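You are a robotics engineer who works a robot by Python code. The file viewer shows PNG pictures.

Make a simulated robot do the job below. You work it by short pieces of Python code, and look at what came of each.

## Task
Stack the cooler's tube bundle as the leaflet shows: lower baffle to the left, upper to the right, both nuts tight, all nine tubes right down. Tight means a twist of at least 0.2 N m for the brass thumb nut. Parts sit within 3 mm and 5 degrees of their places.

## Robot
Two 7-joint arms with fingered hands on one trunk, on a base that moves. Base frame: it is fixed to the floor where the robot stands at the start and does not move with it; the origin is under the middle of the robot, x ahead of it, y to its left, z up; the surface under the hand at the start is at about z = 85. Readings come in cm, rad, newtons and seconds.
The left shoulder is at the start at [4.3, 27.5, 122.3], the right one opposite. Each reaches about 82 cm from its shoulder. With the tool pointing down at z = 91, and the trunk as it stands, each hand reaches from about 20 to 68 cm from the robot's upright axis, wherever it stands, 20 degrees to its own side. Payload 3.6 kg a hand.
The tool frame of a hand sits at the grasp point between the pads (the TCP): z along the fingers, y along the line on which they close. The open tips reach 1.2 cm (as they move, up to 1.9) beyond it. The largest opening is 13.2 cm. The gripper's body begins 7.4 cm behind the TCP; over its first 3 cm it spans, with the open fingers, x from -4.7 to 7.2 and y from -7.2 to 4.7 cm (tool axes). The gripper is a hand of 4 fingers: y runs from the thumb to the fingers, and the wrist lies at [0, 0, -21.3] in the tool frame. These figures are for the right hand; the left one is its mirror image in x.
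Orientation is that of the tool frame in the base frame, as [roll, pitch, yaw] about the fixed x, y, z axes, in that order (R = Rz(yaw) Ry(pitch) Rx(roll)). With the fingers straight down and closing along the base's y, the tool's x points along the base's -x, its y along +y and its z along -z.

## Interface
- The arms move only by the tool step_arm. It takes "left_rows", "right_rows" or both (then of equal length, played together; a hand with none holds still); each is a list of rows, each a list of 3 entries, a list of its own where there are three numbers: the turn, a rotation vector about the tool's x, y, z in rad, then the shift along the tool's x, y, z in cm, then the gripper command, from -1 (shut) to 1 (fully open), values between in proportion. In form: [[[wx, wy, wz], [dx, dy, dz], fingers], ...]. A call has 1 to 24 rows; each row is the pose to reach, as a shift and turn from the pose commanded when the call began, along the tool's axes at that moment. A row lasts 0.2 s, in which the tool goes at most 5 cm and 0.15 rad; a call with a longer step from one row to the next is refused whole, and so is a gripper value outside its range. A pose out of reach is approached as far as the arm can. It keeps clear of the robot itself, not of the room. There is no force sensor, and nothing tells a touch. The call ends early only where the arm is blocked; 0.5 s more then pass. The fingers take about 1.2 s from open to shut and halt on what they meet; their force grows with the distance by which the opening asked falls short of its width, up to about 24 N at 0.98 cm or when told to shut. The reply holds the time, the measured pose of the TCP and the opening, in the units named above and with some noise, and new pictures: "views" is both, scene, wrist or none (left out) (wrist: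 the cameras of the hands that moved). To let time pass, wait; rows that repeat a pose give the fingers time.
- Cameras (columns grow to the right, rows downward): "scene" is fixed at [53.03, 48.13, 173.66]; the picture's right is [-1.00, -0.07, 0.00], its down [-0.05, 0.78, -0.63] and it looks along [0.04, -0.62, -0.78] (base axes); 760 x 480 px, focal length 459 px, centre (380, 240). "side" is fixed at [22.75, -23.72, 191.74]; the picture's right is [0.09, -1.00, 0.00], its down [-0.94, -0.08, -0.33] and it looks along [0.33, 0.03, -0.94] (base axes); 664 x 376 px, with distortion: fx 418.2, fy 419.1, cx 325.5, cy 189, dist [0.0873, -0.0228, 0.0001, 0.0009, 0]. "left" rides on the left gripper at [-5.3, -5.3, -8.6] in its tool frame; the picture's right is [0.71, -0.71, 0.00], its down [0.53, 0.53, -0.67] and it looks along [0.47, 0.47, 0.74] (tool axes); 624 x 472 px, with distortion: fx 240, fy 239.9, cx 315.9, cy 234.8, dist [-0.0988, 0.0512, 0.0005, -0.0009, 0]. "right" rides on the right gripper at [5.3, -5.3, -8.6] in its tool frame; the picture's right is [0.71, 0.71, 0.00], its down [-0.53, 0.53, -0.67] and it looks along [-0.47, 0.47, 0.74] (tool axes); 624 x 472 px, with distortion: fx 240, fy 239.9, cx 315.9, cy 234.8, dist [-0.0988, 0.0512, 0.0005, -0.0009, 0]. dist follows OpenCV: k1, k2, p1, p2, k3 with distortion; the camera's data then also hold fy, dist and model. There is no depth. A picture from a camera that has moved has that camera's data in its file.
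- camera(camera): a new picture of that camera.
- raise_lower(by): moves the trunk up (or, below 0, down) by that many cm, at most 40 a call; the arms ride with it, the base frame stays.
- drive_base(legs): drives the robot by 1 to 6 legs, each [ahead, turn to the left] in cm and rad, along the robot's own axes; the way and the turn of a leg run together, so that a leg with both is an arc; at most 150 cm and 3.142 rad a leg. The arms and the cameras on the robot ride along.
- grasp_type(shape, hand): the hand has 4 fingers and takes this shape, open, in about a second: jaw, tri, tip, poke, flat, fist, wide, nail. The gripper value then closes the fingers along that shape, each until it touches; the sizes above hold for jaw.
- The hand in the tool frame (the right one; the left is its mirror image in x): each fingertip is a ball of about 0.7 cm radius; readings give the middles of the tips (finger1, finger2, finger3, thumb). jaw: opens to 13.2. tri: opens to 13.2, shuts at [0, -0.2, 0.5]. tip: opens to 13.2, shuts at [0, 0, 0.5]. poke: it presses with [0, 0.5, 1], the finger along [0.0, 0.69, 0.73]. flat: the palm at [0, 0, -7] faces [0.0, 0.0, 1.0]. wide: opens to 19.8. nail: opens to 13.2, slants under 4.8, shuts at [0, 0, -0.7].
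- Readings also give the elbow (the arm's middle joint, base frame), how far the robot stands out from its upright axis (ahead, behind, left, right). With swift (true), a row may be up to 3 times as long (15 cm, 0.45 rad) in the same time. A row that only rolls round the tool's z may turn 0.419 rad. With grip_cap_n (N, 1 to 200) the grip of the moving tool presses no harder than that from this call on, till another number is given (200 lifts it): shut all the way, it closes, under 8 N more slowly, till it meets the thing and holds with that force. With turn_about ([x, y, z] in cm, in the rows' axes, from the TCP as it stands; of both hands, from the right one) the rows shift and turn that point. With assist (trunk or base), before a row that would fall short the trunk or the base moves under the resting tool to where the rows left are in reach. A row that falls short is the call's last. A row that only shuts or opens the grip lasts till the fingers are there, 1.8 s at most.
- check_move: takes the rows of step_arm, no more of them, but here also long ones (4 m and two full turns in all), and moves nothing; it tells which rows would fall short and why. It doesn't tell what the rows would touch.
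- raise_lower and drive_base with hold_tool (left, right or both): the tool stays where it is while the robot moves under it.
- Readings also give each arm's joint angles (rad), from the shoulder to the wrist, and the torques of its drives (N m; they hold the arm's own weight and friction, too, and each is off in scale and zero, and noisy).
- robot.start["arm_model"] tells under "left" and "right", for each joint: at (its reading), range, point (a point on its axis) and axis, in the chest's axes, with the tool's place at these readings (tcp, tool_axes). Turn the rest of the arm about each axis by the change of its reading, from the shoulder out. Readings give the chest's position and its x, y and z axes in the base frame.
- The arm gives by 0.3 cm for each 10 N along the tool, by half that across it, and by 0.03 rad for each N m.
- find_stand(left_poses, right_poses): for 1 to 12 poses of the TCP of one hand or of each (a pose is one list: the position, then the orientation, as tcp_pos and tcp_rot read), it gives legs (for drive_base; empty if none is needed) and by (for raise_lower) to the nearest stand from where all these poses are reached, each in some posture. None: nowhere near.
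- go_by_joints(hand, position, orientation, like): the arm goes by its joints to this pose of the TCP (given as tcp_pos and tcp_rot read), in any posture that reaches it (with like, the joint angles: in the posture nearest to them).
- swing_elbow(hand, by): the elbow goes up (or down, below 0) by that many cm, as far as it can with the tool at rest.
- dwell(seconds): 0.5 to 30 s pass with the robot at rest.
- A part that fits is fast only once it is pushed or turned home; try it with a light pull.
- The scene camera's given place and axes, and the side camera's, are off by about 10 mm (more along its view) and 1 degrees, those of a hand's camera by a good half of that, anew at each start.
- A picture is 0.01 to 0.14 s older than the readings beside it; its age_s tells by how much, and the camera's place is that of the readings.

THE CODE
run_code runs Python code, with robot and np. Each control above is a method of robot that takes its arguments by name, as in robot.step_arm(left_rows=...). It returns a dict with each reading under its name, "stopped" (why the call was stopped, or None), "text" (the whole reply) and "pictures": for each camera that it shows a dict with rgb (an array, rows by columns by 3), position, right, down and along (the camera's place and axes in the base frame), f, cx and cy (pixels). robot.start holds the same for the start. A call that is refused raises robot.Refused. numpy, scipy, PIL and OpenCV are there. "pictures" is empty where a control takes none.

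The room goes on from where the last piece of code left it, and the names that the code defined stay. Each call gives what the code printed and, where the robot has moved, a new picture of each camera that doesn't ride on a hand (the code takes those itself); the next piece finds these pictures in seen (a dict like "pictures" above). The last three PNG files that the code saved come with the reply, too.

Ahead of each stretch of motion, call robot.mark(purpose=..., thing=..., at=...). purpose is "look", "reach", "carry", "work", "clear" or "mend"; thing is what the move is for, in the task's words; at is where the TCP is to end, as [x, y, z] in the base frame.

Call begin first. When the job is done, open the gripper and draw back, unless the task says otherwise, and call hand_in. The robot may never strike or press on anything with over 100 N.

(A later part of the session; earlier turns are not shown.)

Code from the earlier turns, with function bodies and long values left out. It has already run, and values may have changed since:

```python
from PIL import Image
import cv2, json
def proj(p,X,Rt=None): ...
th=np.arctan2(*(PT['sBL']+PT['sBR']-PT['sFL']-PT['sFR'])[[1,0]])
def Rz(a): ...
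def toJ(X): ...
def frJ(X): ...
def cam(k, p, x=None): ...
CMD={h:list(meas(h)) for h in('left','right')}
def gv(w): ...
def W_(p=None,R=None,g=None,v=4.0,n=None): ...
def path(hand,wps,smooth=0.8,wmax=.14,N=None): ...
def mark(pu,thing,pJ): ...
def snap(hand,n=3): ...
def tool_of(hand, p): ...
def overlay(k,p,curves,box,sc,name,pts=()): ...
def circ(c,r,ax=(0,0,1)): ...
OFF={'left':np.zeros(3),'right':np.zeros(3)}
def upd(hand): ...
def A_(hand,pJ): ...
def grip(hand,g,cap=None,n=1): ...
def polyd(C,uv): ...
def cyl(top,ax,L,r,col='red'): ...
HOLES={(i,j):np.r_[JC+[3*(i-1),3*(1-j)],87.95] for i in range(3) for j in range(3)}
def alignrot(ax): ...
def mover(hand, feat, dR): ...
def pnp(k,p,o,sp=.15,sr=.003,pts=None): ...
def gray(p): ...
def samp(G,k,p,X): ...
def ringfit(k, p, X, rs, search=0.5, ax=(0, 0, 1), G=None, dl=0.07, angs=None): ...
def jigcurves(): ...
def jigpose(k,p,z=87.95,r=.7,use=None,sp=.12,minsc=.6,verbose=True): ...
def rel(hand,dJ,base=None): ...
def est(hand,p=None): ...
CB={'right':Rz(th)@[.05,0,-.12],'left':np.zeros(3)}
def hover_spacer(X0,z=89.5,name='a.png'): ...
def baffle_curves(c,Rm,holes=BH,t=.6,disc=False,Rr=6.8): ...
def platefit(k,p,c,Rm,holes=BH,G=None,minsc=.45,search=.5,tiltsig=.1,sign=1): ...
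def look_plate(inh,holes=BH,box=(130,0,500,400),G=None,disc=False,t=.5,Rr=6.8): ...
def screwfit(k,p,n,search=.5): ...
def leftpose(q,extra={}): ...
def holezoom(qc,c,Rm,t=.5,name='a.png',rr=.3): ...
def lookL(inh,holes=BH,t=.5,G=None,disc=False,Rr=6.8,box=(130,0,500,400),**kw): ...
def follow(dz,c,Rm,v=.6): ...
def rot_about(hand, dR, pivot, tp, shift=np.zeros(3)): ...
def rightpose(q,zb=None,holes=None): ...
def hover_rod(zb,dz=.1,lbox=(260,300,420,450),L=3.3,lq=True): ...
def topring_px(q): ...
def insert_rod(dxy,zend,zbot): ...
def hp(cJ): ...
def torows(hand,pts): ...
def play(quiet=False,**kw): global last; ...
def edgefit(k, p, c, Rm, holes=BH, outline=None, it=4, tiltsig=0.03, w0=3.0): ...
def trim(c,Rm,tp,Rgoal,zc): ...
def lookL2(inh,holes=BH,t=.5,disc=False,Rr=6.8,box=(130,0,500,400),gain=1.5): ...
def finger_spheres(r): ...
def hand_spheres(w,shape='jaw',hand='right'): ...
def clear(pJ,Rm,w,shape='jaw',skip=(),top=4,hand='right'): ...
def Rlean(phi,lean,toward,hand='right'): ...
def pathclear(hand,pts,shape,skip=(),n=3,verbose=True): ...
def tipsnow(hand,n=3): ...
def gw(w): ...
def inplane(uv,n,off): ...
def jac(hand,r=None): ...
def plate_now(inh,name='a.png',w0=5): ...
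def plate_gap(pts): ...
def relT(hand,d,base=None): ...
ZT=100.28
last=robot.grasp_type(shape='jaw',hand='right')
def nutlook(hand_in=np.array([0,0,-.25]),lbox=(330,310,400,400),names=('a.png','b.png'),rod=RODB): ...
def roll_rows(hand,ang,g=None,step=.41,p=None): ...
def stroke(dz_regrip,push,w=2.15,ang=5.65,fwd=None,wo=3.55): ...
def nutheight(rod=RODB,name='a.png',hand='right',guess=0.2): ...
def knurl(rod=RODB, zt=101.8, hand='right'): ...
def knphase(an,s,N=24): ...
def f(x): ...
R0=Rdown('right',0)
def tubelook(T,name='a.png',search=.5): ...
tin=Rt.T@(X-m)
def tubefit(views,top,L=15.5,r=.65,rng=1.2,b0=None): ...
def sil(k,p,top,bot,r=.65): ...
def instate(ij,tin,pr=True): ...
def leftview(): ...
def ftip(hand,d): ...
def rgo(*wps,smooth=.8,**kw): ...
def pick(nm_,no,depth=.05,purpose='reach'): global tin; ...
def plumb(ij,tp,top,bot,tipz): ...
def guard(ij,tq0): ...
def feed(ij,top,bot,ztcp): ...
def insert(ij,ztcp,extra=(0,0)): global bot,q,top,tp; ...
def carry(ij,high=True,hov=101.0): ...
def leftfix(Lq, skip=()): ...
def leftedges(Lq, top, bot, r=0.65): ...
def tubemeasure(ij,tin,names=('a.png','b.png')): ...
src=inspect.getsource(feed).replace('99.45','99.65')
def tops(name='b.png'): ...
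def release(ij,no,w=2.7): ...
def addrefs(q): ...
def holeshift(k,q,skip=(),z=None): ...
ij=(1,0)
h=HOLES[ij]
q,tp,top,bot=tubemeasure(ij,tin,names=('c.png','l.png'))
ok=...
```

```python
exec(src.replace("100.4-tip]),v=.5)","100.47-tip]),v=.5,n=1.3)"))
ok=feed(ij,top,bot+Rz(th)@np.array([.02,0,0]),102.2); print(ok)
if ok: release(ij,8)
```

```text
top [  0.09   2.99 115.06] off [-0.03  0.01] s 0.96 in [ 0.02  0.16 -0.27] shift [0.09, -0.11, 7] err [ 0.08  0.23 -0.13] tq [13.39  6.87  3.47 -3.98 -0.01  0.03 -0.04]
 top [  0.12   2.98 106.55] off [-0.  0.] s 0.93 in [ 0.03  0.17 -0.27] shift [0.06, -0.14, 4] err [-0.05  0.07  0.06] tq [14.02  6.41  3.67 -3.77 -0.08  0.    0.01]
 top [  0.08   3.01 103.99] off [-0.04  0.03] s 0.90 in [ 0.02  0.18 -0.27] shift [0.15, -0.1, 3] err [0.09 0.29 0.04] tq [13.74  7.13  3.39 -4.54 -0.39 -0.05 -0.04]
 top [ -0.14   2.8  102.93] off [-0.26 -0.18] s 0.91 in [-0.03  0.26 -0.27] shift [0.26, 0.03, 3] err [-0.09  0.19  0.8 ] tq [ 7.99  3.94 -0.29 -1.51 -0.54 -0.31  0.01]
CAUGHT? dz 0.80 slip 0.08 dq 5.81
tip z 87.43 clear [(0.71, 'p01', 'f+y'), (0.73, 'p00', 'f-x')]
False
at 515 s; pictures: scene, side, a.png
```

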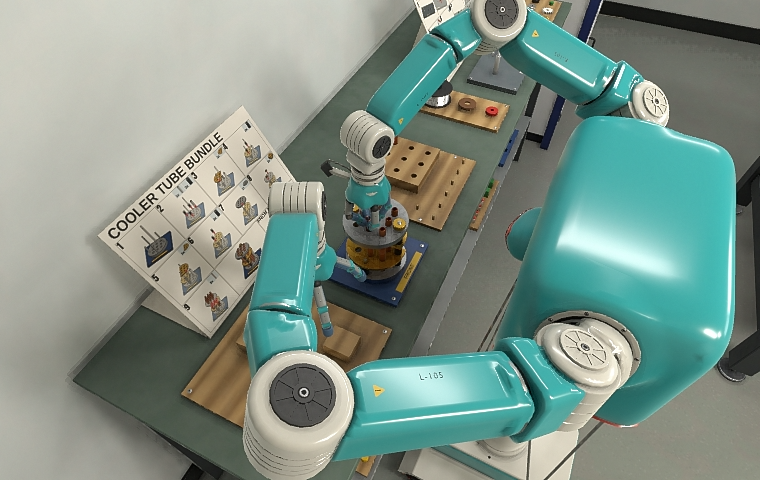

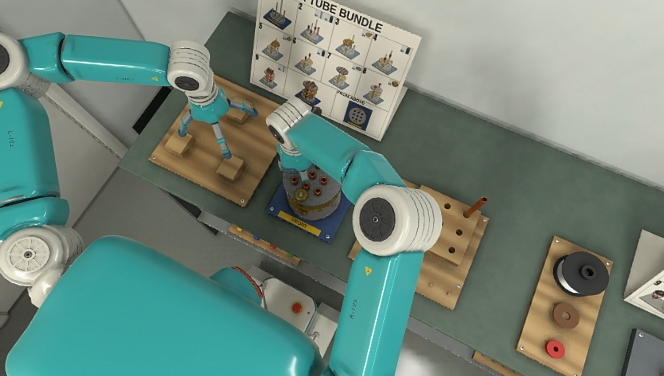

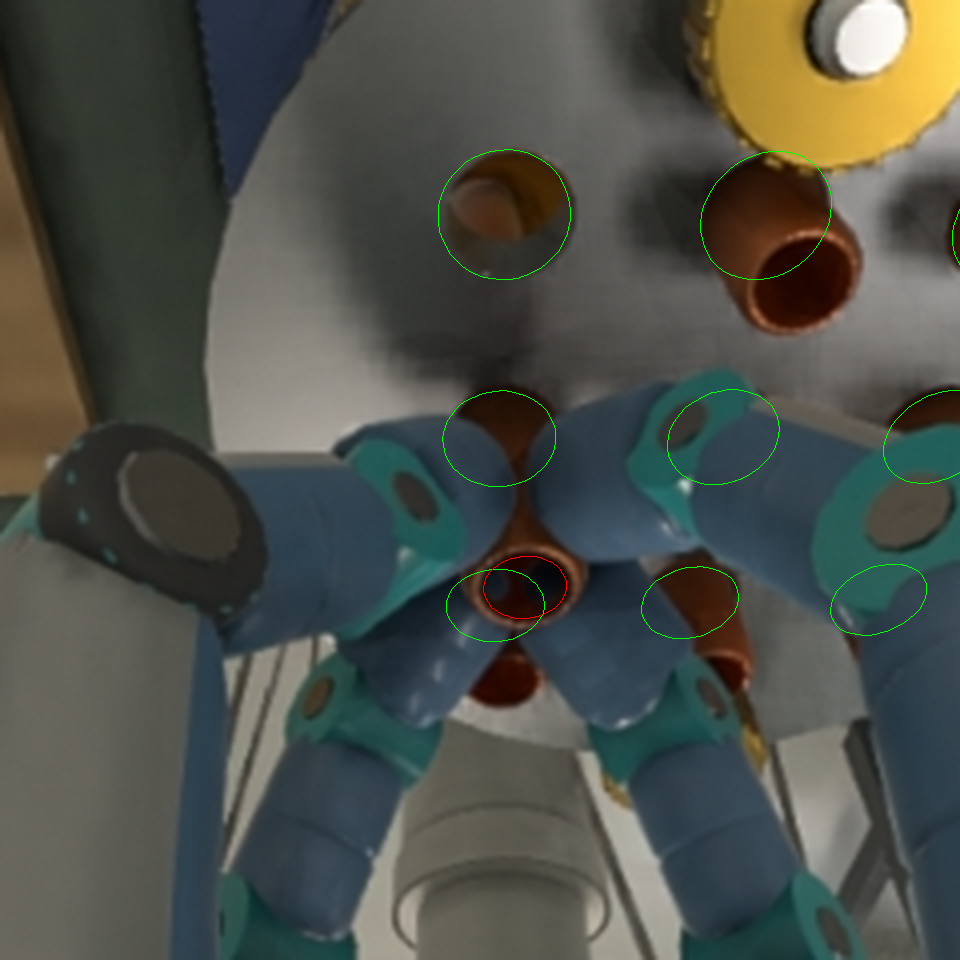

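```python
def lookdown(name='a.png'):
    p=snap('right',6); tp_,Rt=tool_of('right',p); q=dict(p); q['position']=p['position']+CB['right']; q,dr=holeshift('right',q,skip=[(0,0),(1,0),(1,1),(0,1),(1,2),(0,2)]); tp_,Rt=tool_of('right',q)
    top_,s_=ringfit('right',q,tp_+Rt@tin,[(.47,1)],search=.3); print(dr,'tcp',toJ(tp_),'top',toJ(top_),'in',Rt.T@(top_-tp_))
    q2=dict(q); q2['rgb']=np.clip((q['rgb']/255.)**.6*300,0,255).astype(np.uint8)
    overlay('right',q2,[(circ(frJ([h[0],h[1],91.75]),.75),'lime'),(circ(frJ([h[0],h[1],91.75]),.65),'red'),(circ(frJ([HOLES[(2,0)][0],HOLES[(2,0)][1],ZT]),.75),'cyan')],(303,120,349,166),20,name)
    return q,tp_,top_
q,tp,top=lookdown()
Lq,dl_=leftfix(leftview()); L3=dict(Lq); L3['rgb']=np.clip((Lq['rgb']/255.)**.7*255,0,255).astype(np.uint8)
overlay('left',L3,[(circ(frJ([h_[0],h_[1],91.75]),.75),'lime') for k,h_ in HOLES.items() if k[1]==0]+sil('left',L3,frJ([h[0],h[1],100]),frJ([h[0],h[1],87.95])),(285,240,350,310),14,'b.png')
```

```text
[0.2, -0.07, 3] tcp [  0.19   3.08 102.94] top [ -0.02   2.92 103.21] in [-0.03  0.26 -0.27]
at 515 s; pictures: a.png, b.png
```

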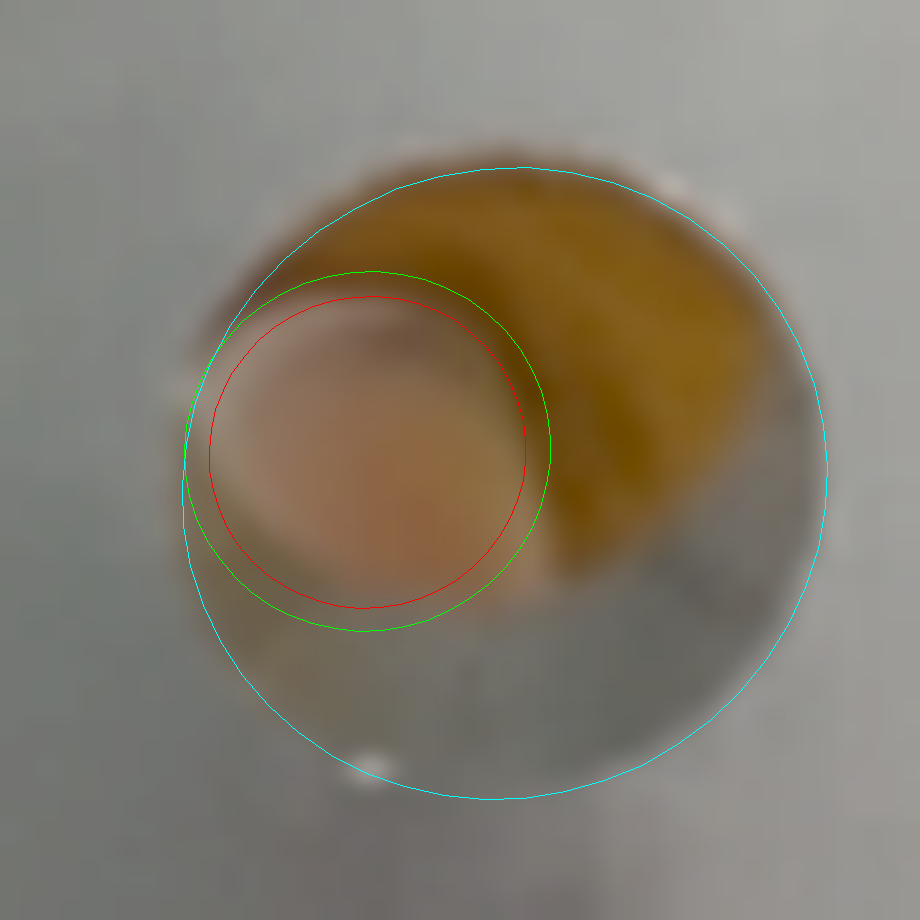

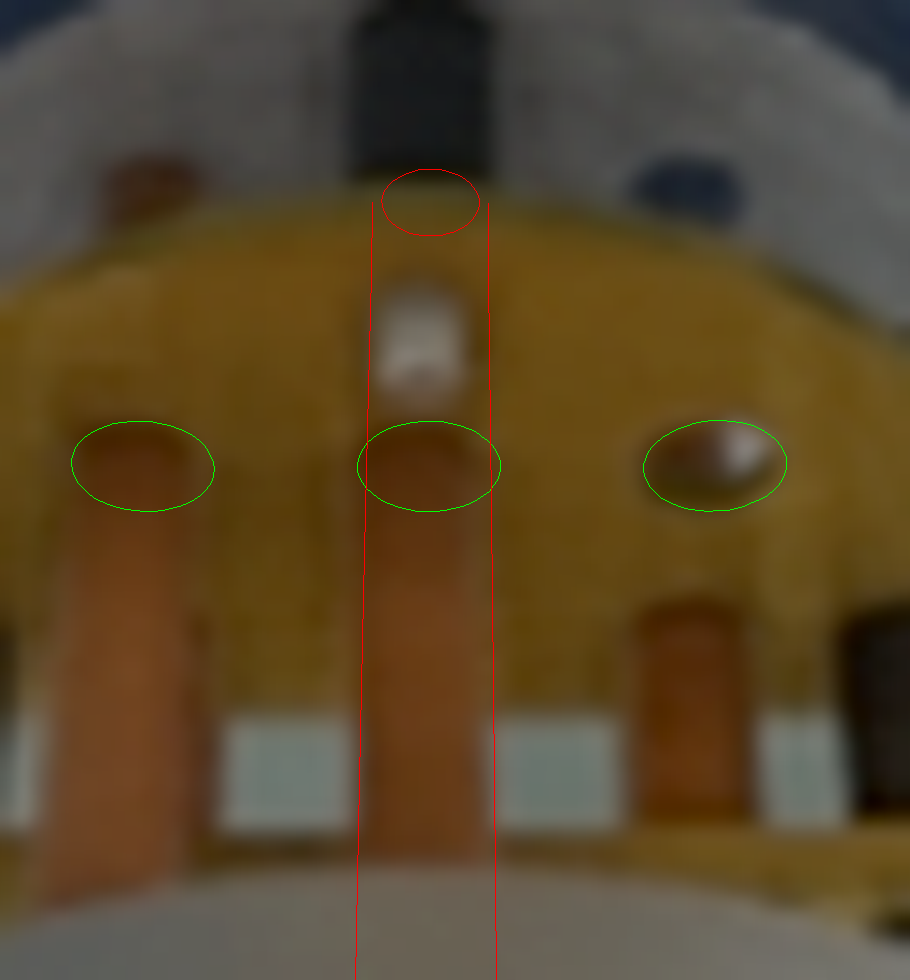

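```python
mark('mend','tube 8 into the bundle',[h[0],h[1],102.3])
ax=Rz(th)@np.array([-.15,.15,15.5]); ax/=np.linalg.norm(ax)   # present lean: top relative to foot is (+.15,-.15)
dR=alignrot(Rz(th)@np.array([.15,-.15,15.5])/np.linalg.norm([.15,.15,15.5]))
print('foot moves',(dR@np.array([0,0,-15.5])-[0,0,-15.5])@Rz(th))
rgo(W_(rel('right',[0,0,.8]),v=.6),W_(rel('right',[-.08,.02,1.15]),dR@CMD['right'][1],v=.3),smooth=.4)
print(last['right_joint torques'])
q,tp,top=lookdown()
```

```text
foot moves [ 0.15 -0.15  0.  ]
right t 516.5 J [  0.32   3.01 103.29] phi 0.1 err [-0.02  0.11 -0.06] [0.2  0.25 0.12] w 1.74 q [2.124, 0.354, -1.897, 1.443, -0.911, 1.115, 0.433] elb [-12. -21. 136.]
[13.68, 7.38, 3.34, -3.59, -0.18, 0.02, -0.04]
[0.13, -0.2, 3] tcp [  0.18   3.09 103.32] top [  0.07   2.96 103.59] in [ 0.02  0.17 -0.27]
at 516 s; pictures: scene, side, a.png
```

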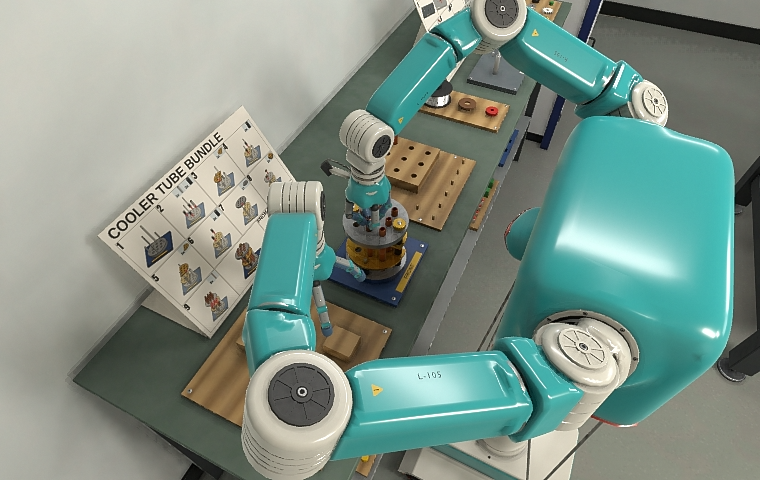

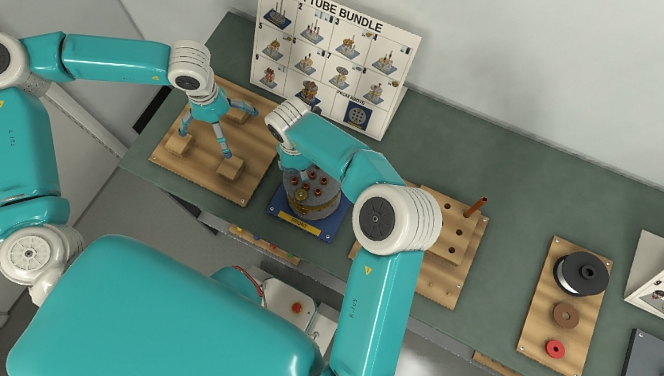

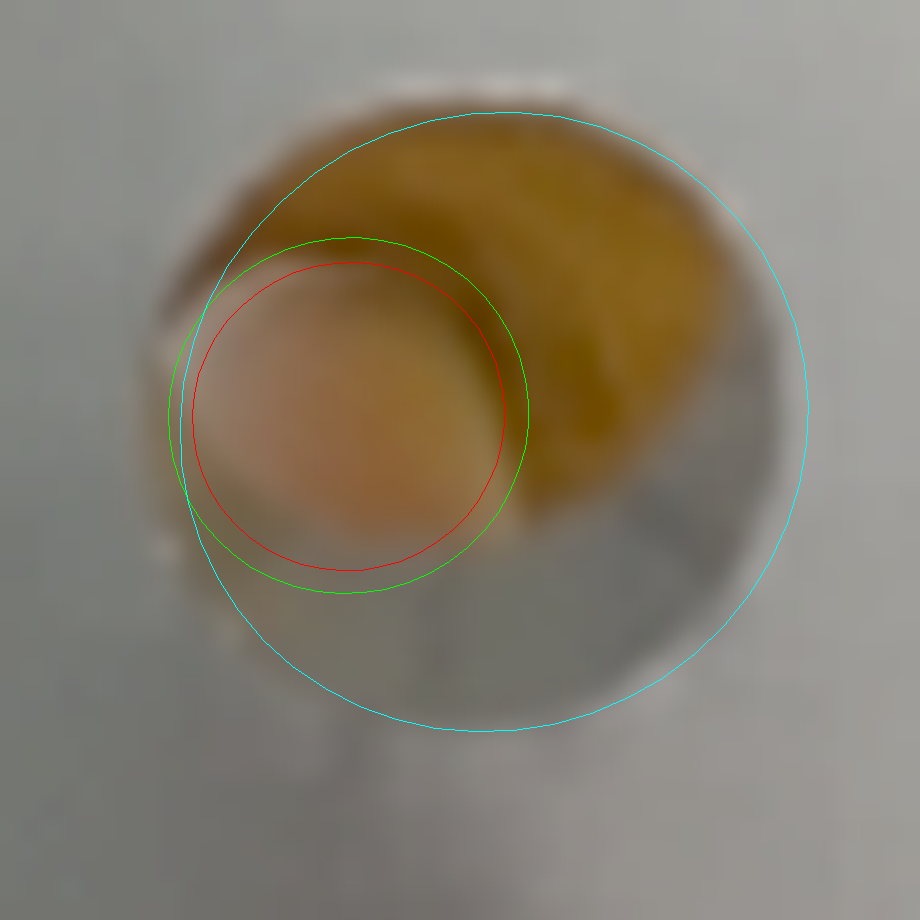

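```python
mark('carry','tube 8 into the bundle',[h[0],h[1],102.3])
rgo(W_(rel('right',[-.02,.05,-.6]),v=.3),smooth=.3,quiet=True)
ok,q,tp,top=guard(ij,13.7)
if ok:
    rgo(W_(rel('right',[0,0,-.5]),v=.4),smooth=.3,quiet=True); ok,q,tp,top=guard(ij,13.7)
if ok: release(ij,8)
else: lookdown()
```

```text
top [  0.03   2.92 103.  ] off [-0.09 -0.06] s 0.92 in [ 0.02  0.18 -0.27] shift [0.02, -0.08, 2] err [-0.12  0.1   0.09] tq [13.54  6.8   3.57 -3.69 -0.12  0.07 -0.02]
 top [  0.03   2.92 102.46] off [-0.09 -0.06] s 0.93 in [ 0.01  0.17 -0.27] shift [0.05, -0.13, 2] err [-0.1  -0.07  0.03] tq [13.    7.53  2.36 -3.55 -0.38  0.54 -0.02]
[(101.95, [-0.05, 0.01], np.float64(0.96)), (103.45, [0.25, 0.06], np.float64(0.54))] 2.71 [[1.76, -0.02, 0.35], [0.03, 1.81, 0.42], [-1.81, 0.04, 0.35], [-0.04, -1.84, 0.37]]
at 521 s; pictures: scene, side, a.png, b.png
```

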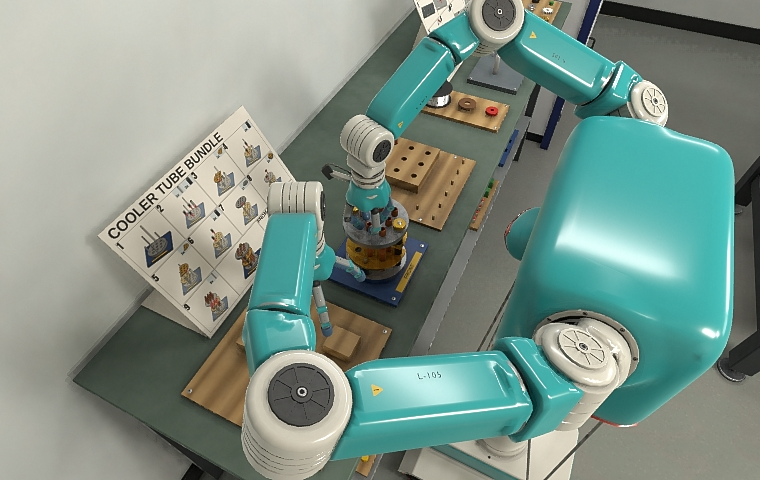

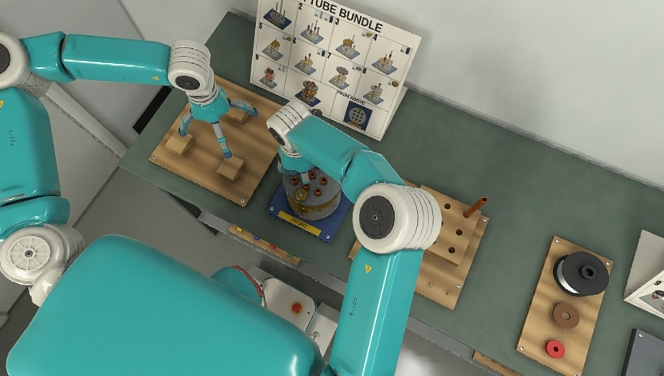

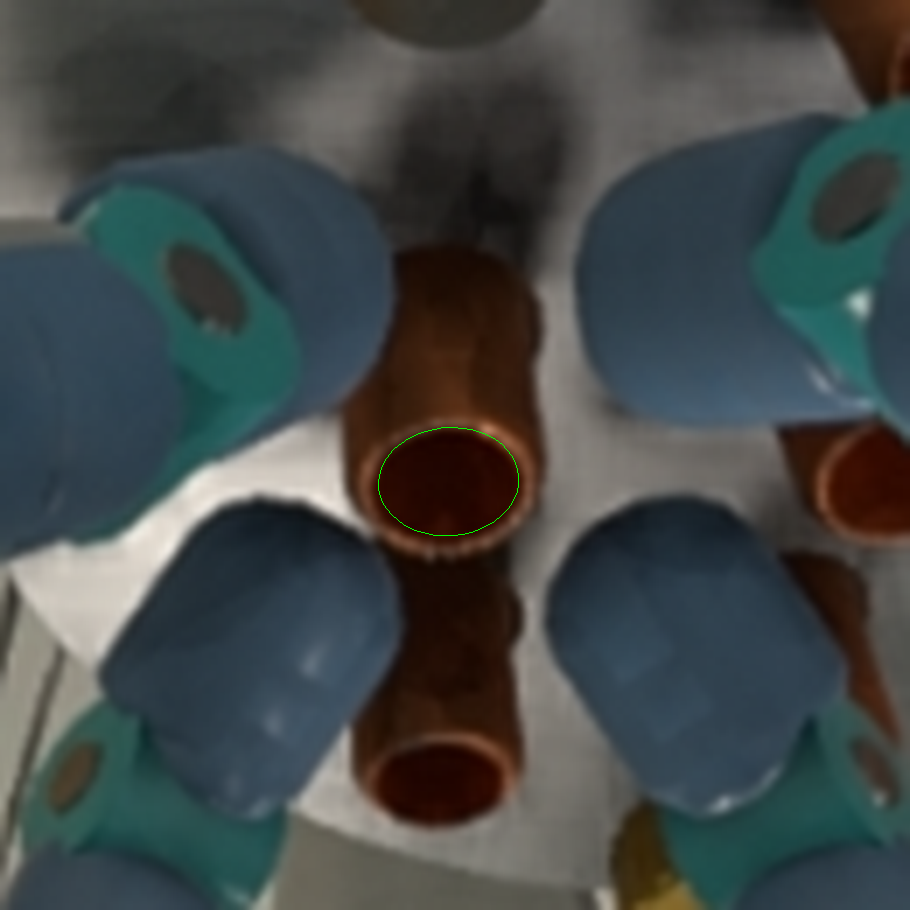

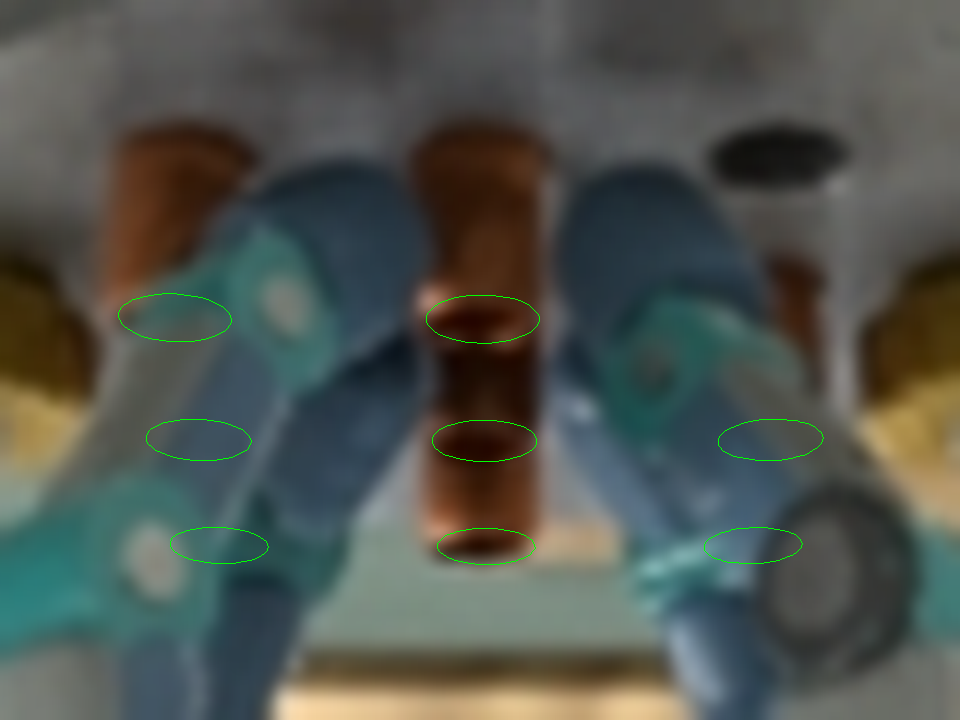

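```python
pick('t22',9,depth=.12)
print(tin); assert -.35<tin[2]<-.03
tops('l.png')
_lf=leftfix; LSH=np.array([.6,.3])
def leftfix(Lq,skip=()):
    L,d=_lf(Lq,skip)
    if d is None:
        d=LSH; L=dict(Lq); L['rgb']=cv2.warpAffine(Lq['rgb'],np.float32([[1,0,-d[0]],[0,1,-d[1]]]),Lq['rgb'].shape[1::-1],flags=cv2.INTER_CUBIC)
    return L,d
ij=(2,0); h=HOLES[ij]
mark('carry','tube 9 into the bundle',[h[0],h[1],102.85])
carry(ij,hov=101.1)
LSH=_lf(leftview())[1]; print(LSH)
q,tp,top,bot=tubemeasure(ij,tin)
```

```text
right t 524.1 J [ 12.31 -37.03 103.56] phi 0.2 err [ 0.   -0.05 -0.12] [-0.19  0.19  0.24] w 2.71 q [1.857, 1.063, -2.042, 1.232, -1.004, 1.271, -0.464] elb [-15. -44. 133.]
tube [ 12.29 -36.97 101.75] 0.97 hand [ 12.23 -37.06 103.55] tool [-0.03 -0.12  1.8 ] [[2.03, 0.01, 0.41], [0.04, 1.98, 0.53], [-1.88, -0.02, 0.46], [-0.02, -1.98, 0.45]]
right t 526.4 J [ 12.3  -36.93 101.69] phi 0.2 err [-0.07 -0.04 -0.07] [-0.11  0.1   0.24] w 2.23 q [1.824, 1.056, -2.044, 1.244, -1.016, 1.232, -0.454] elb [-15. -44. 131.]
tube [ 12.18 -36.97 101.75] 0.8 hand [ 12.25 -36.97 101.69] tool [-0.05  0.06 -0.06] [[1.14, 0.0, 0.26], [0.01, 0.9, 0.11], [-0.98, -0.01, 0.13], [-0.05, -1.25, 0.19]]
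[-0.05  0.06 -0.06]
tube clearance (np.float64(0.77), 'rodB')
right t 530.7 J [  3.25   2.91 116.49] phi 0.0 err [-0.03 -0.07 -0.13] [0.15 0.18 0.01] w 2.23 q [2.25, 0.382, -1.84, 1.134, -0.728, 1.428, 0.209] elb [-14. -20. 139.]
[0.75 0.  ]
shift [0.05, -0.11, 5] [0.75 0.  ] top [  3.14   3.02 116.56] 0.77 bot [  2.91   3.04 101.06] score 2.64 off [-0.21  0.06] in [-0.04  0.03 -0.06] | edges 22 23 [-0.1   0.38  0.  ] rms 0.043
at 531 s; pictures: scene, side, l.png, a.png, b.png
```

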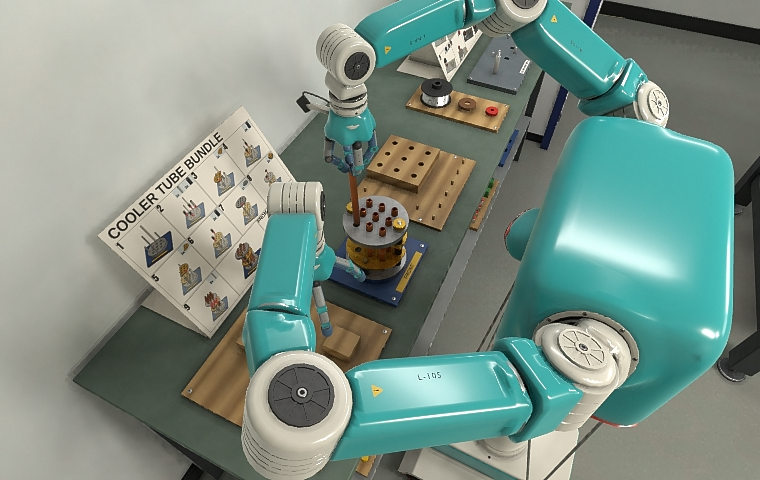

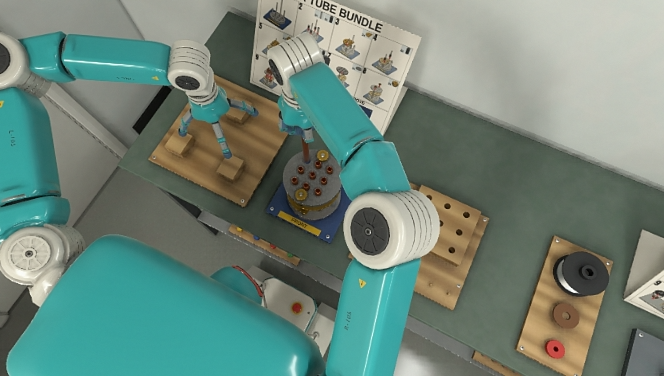

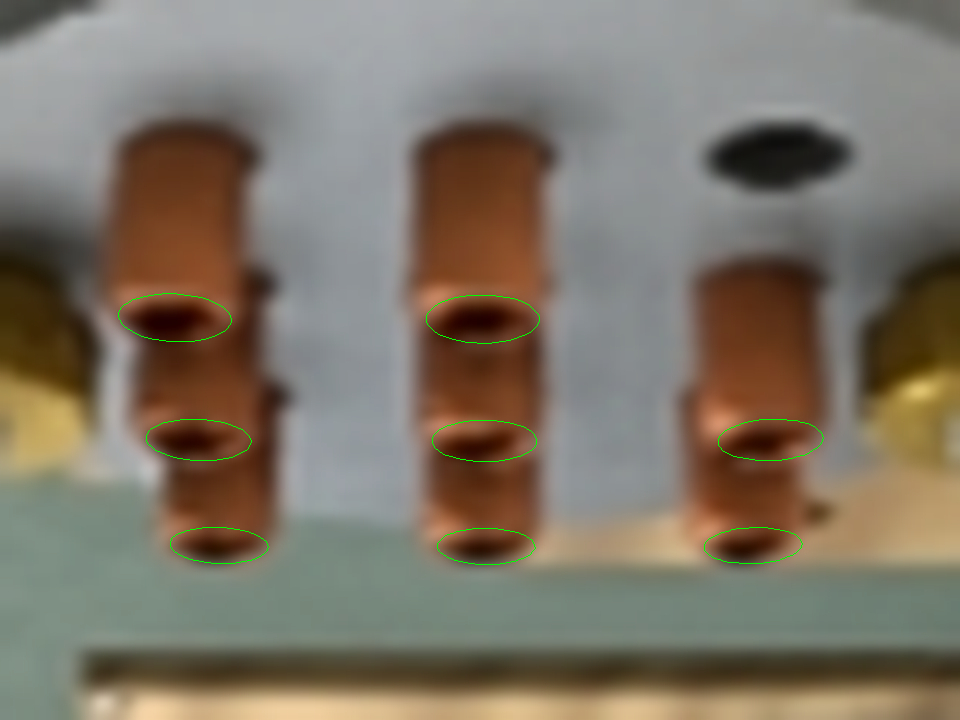

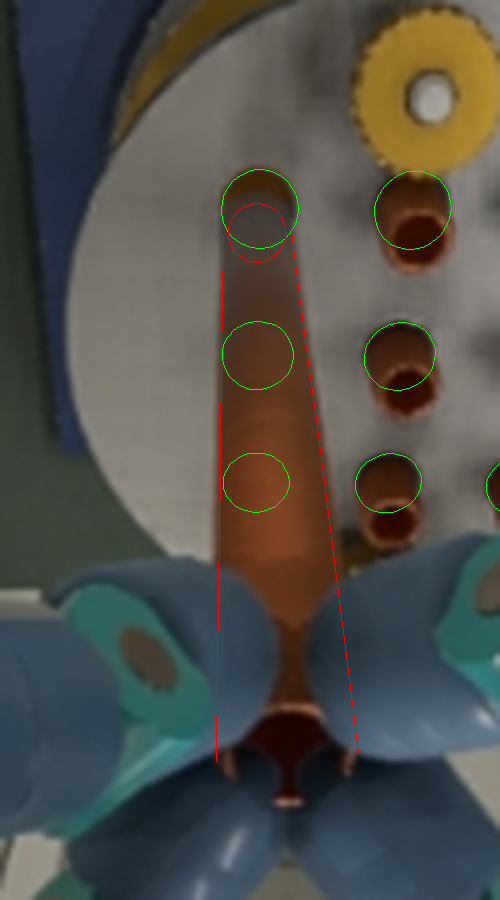

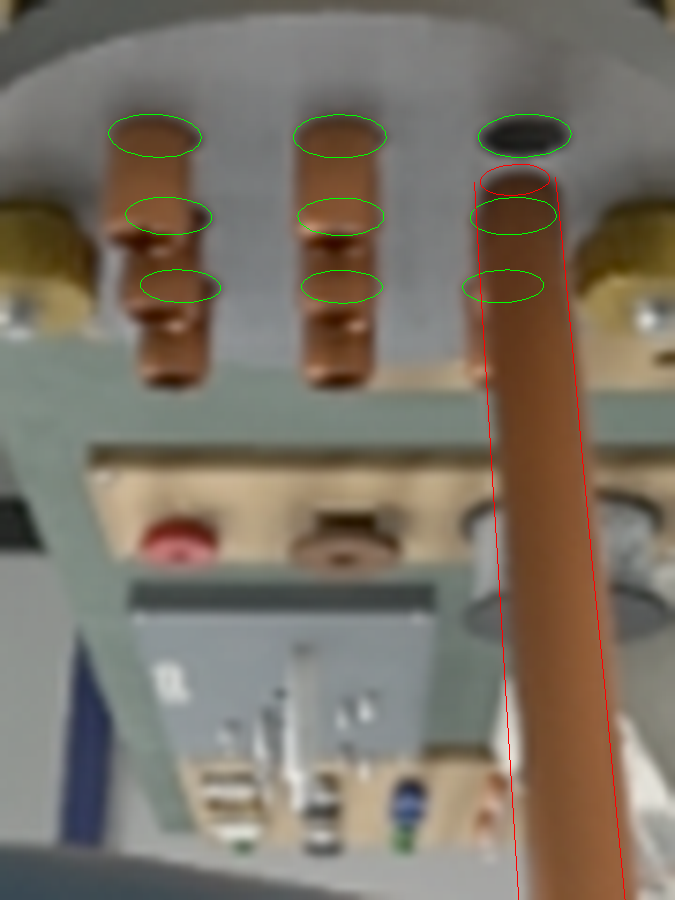

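```python
U=Rz(th)[:,0]
plumb(ij,tp+.1*U,top+.1*U,bot+.05*U,100.6)
q,tp,top,bot=tubemeasure(ij,tin)
```

```text
shift [0.02, -0.12, 4] [0.75 0.  ] top [  2.99   3.01 116.16] 0.78 bot [  3.06   2.93 100.66] score 2.49 off [-0.06 -0.05] in [-0.04  0.05 -0.06] | edges 19 19 [-0.07  0.3  -0.01] rms 0.044
at 532 s; pictures: scene, side, a.png, b.png
```

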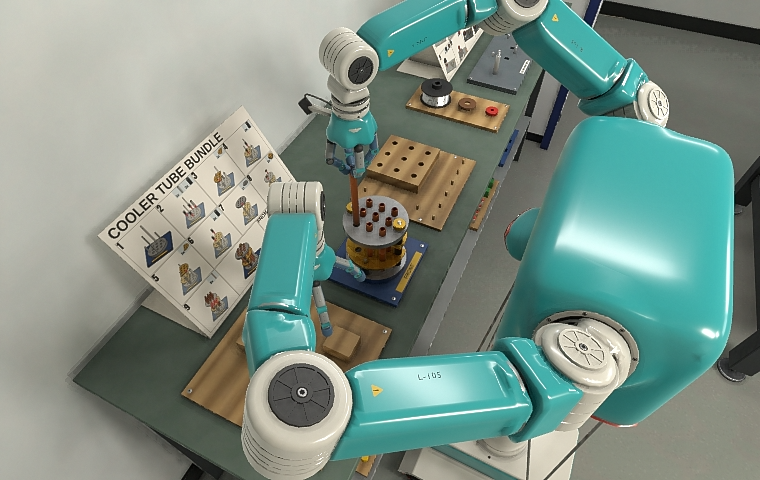

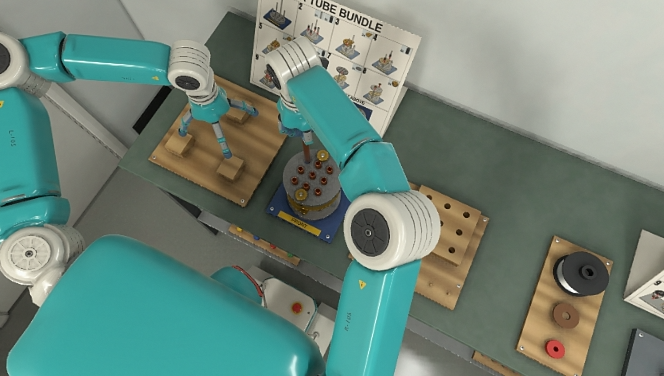

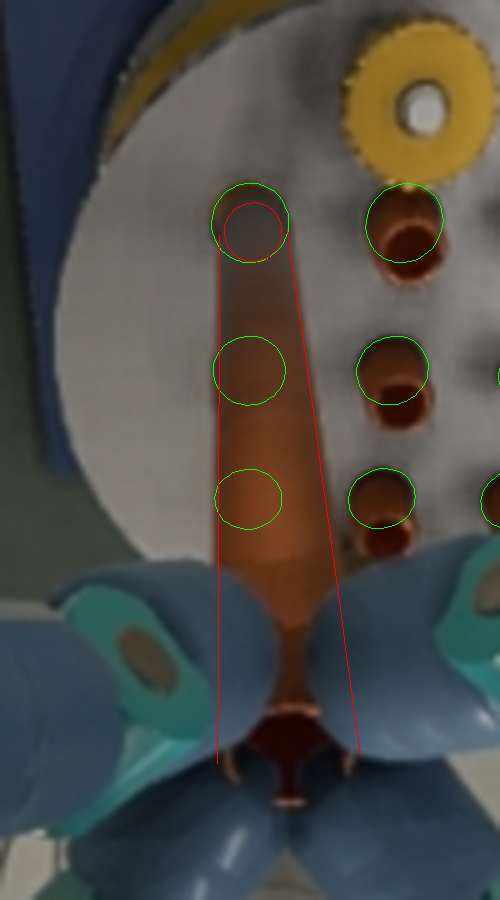

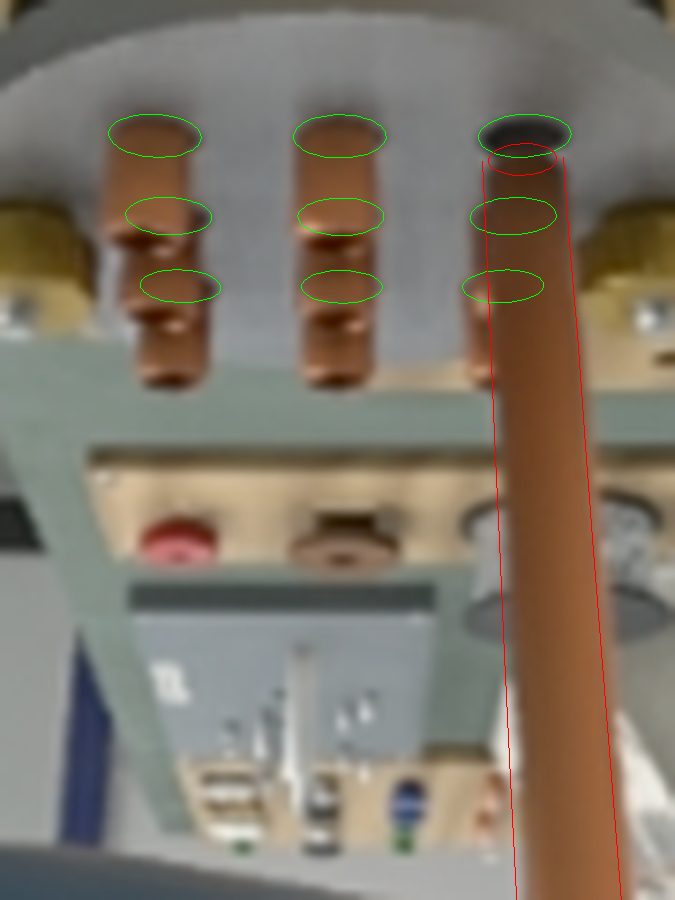

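```python
exec(src.replace("100.4-tip]),v=.5)","100.47-tip]),v=.5,n=1.0)").replace("(h-toJ(top)[:2])","(h+[-.07,0]-toJ(top)[:2])"))
ok=feed(ij,top,bot+.04*U,102.82); print(ok)
if ok: release(ij,9)
```

```text
top [  3.06   3.06 115.09] off [-0.06  0.08] s 0.81 in [-0.04  0.06 -0.06] shift [0.02, -0.11, 4] err [ 0.1  -0.02 -0.11] tq [13.8   6.86  3.23 -4.4  -0.02  0.04 -0.01]
 top [  3.02   3.04 106.47] off [-0.1   0.06] s 0.79 in [-0.04  0.06 -0.06] shift [-0.0, -0.08, 2] err [ 0.01  0.06 -0.1 ] tq [14.63  7.33  3.58 -3.99 -0.02  0.11 -0.05]
 top [  3.17   3.01 104.04] off [0.05 0.03] s 0.80 in [-0.04  0.06 -0.06] shift [-0.18, -0.17, 1] err [-0.07 -0.11 -0.02] tq [14.02  7.37  3.35 -3.68 -0.13 -0.02 -0.02]
 top [  3.08   2.92 102.82] off [-0.04 -0.06] s 0.78 in [-0.05  0.04 -0.06] shift [-0.08, -0.06, 1] err [0.04 0.   0.01] tq [14.11  6.69  2.94 -3.61 -0.12  0.42 -0.02]
tip z 87.32 clear [(0.16, 'nutB', 'f+x'), (0.45, 'rodB', 'f+x')]
True
[(101.95, [-0.09, 0.05], np.float64(0.89)), (103.45, [0.09, 0.03], np.float64(0.58))] 2.62 [[1.66, 0.02, 0.4], [0.02, 1.63, 0.4], [-1.64, -0.01, 0.35], [0.03, -1.71, 0.45]]
at 540 s; pictures: scene, side, a.png, b.png
```

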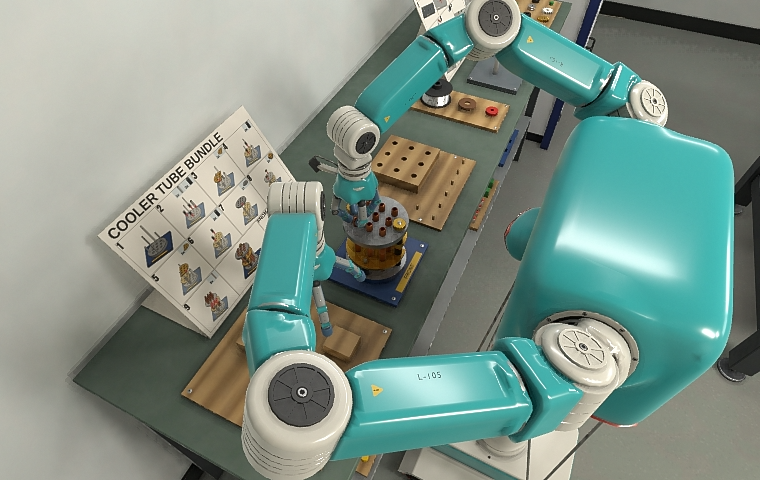

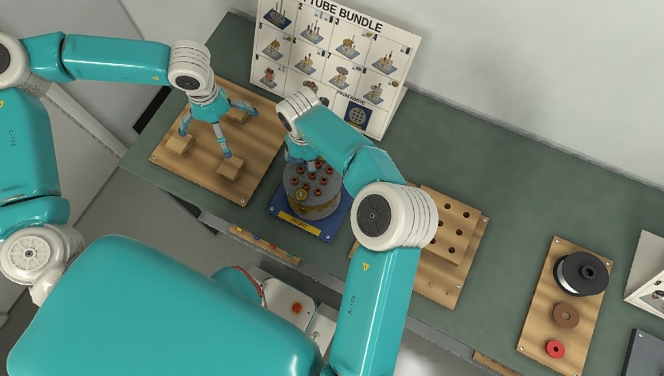

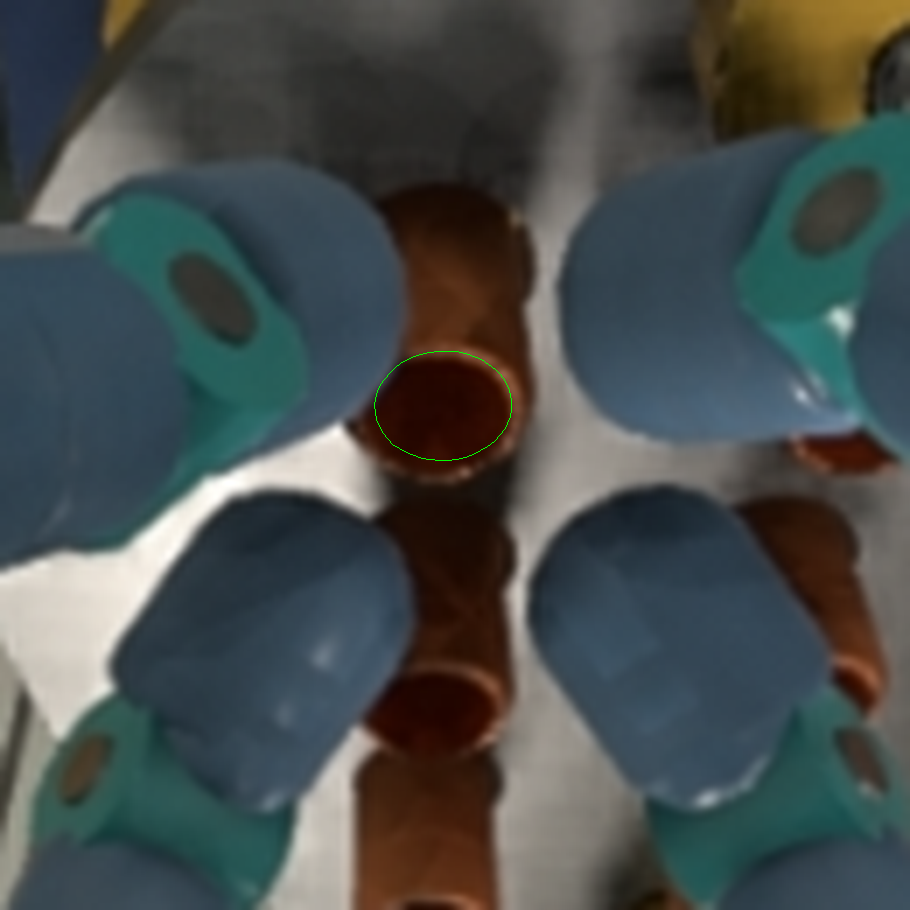

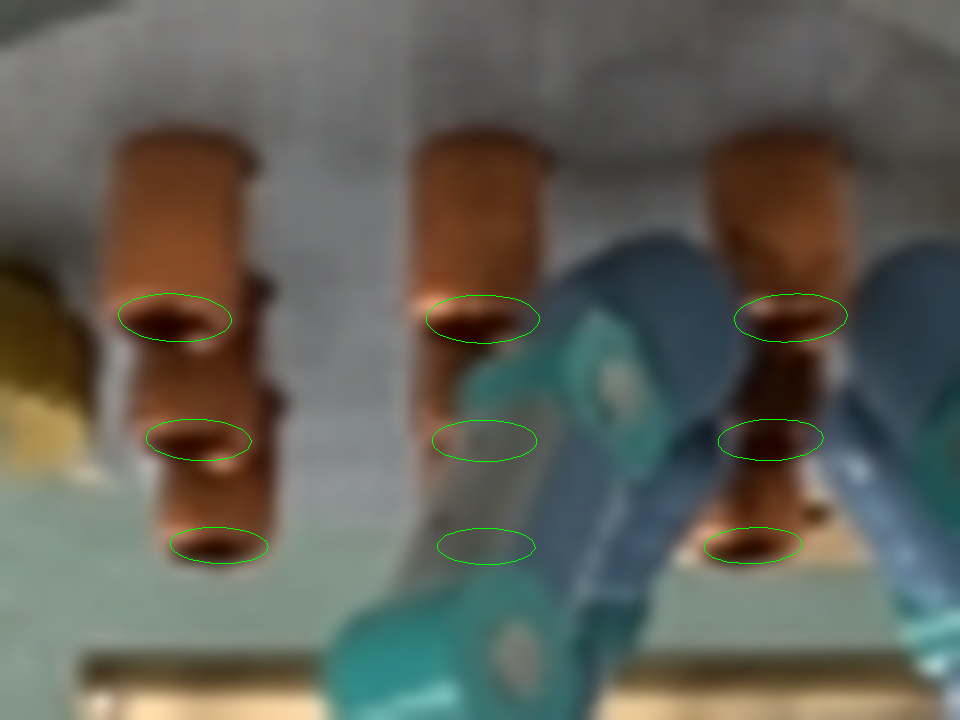

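```python
mark('clear','tube bundle',[-1,-16,116])
here=toJ(CMD['right'][0]+OFF['right'])
wps=[W_(A_('right',[here[0],here[1],105.5]),R0,v=1.8),W_(A_('right',[2,-2,112]),R0,gv(7),v=3.5),W_(A_('right',[-1,-16,116]),R0,1.0,v=4)]
print(pathclear('right',path('right',wps,1.0),'jaw',verbose=False))
rgo(*wps,smooth=1.0)
tops('b.png')
Lq=leftview()
Image.fromarray(np.clip((Lq['rgb']/255.)**.8*290,0,255).astype(np.uint8)[::-1,::-1].copy()).crop((230,80,390,280)).resize((960,1200),Image.LANCZOS).save('c.png')
q,m,Rt=est('right',snap('right',5)); uv=proj(q,frJ([0,0,95]),cam('right',q))[0]; print(uv)
Image.fromarray(np.clip((q['rgb']/255.)**.8*290,0,255).astype(np.uint8)).crop((int(uv[0])-110,int(uv[1])-110,int(uv[0])+110,int(uv[1])+110)).resize((1100,1100),Image.LANCZOS).save('a.png')
```

```text
(0.06, 'nutB', 'f+x')
right t 542.1 J [ -0.74 -16.15 116.02] phi 0.2 err [ 0.18 -0.15 -0.06] [-0.02  0.02  0.18] w 13.2 q [2.311, 0.977, -1.969, 1.773, -0.848, 1.311, 0.168] elb [-19. -38. 143.]
[174.81 101.77]
at 542 s; pictures: scene, side, b.png, c.png, a.png
```

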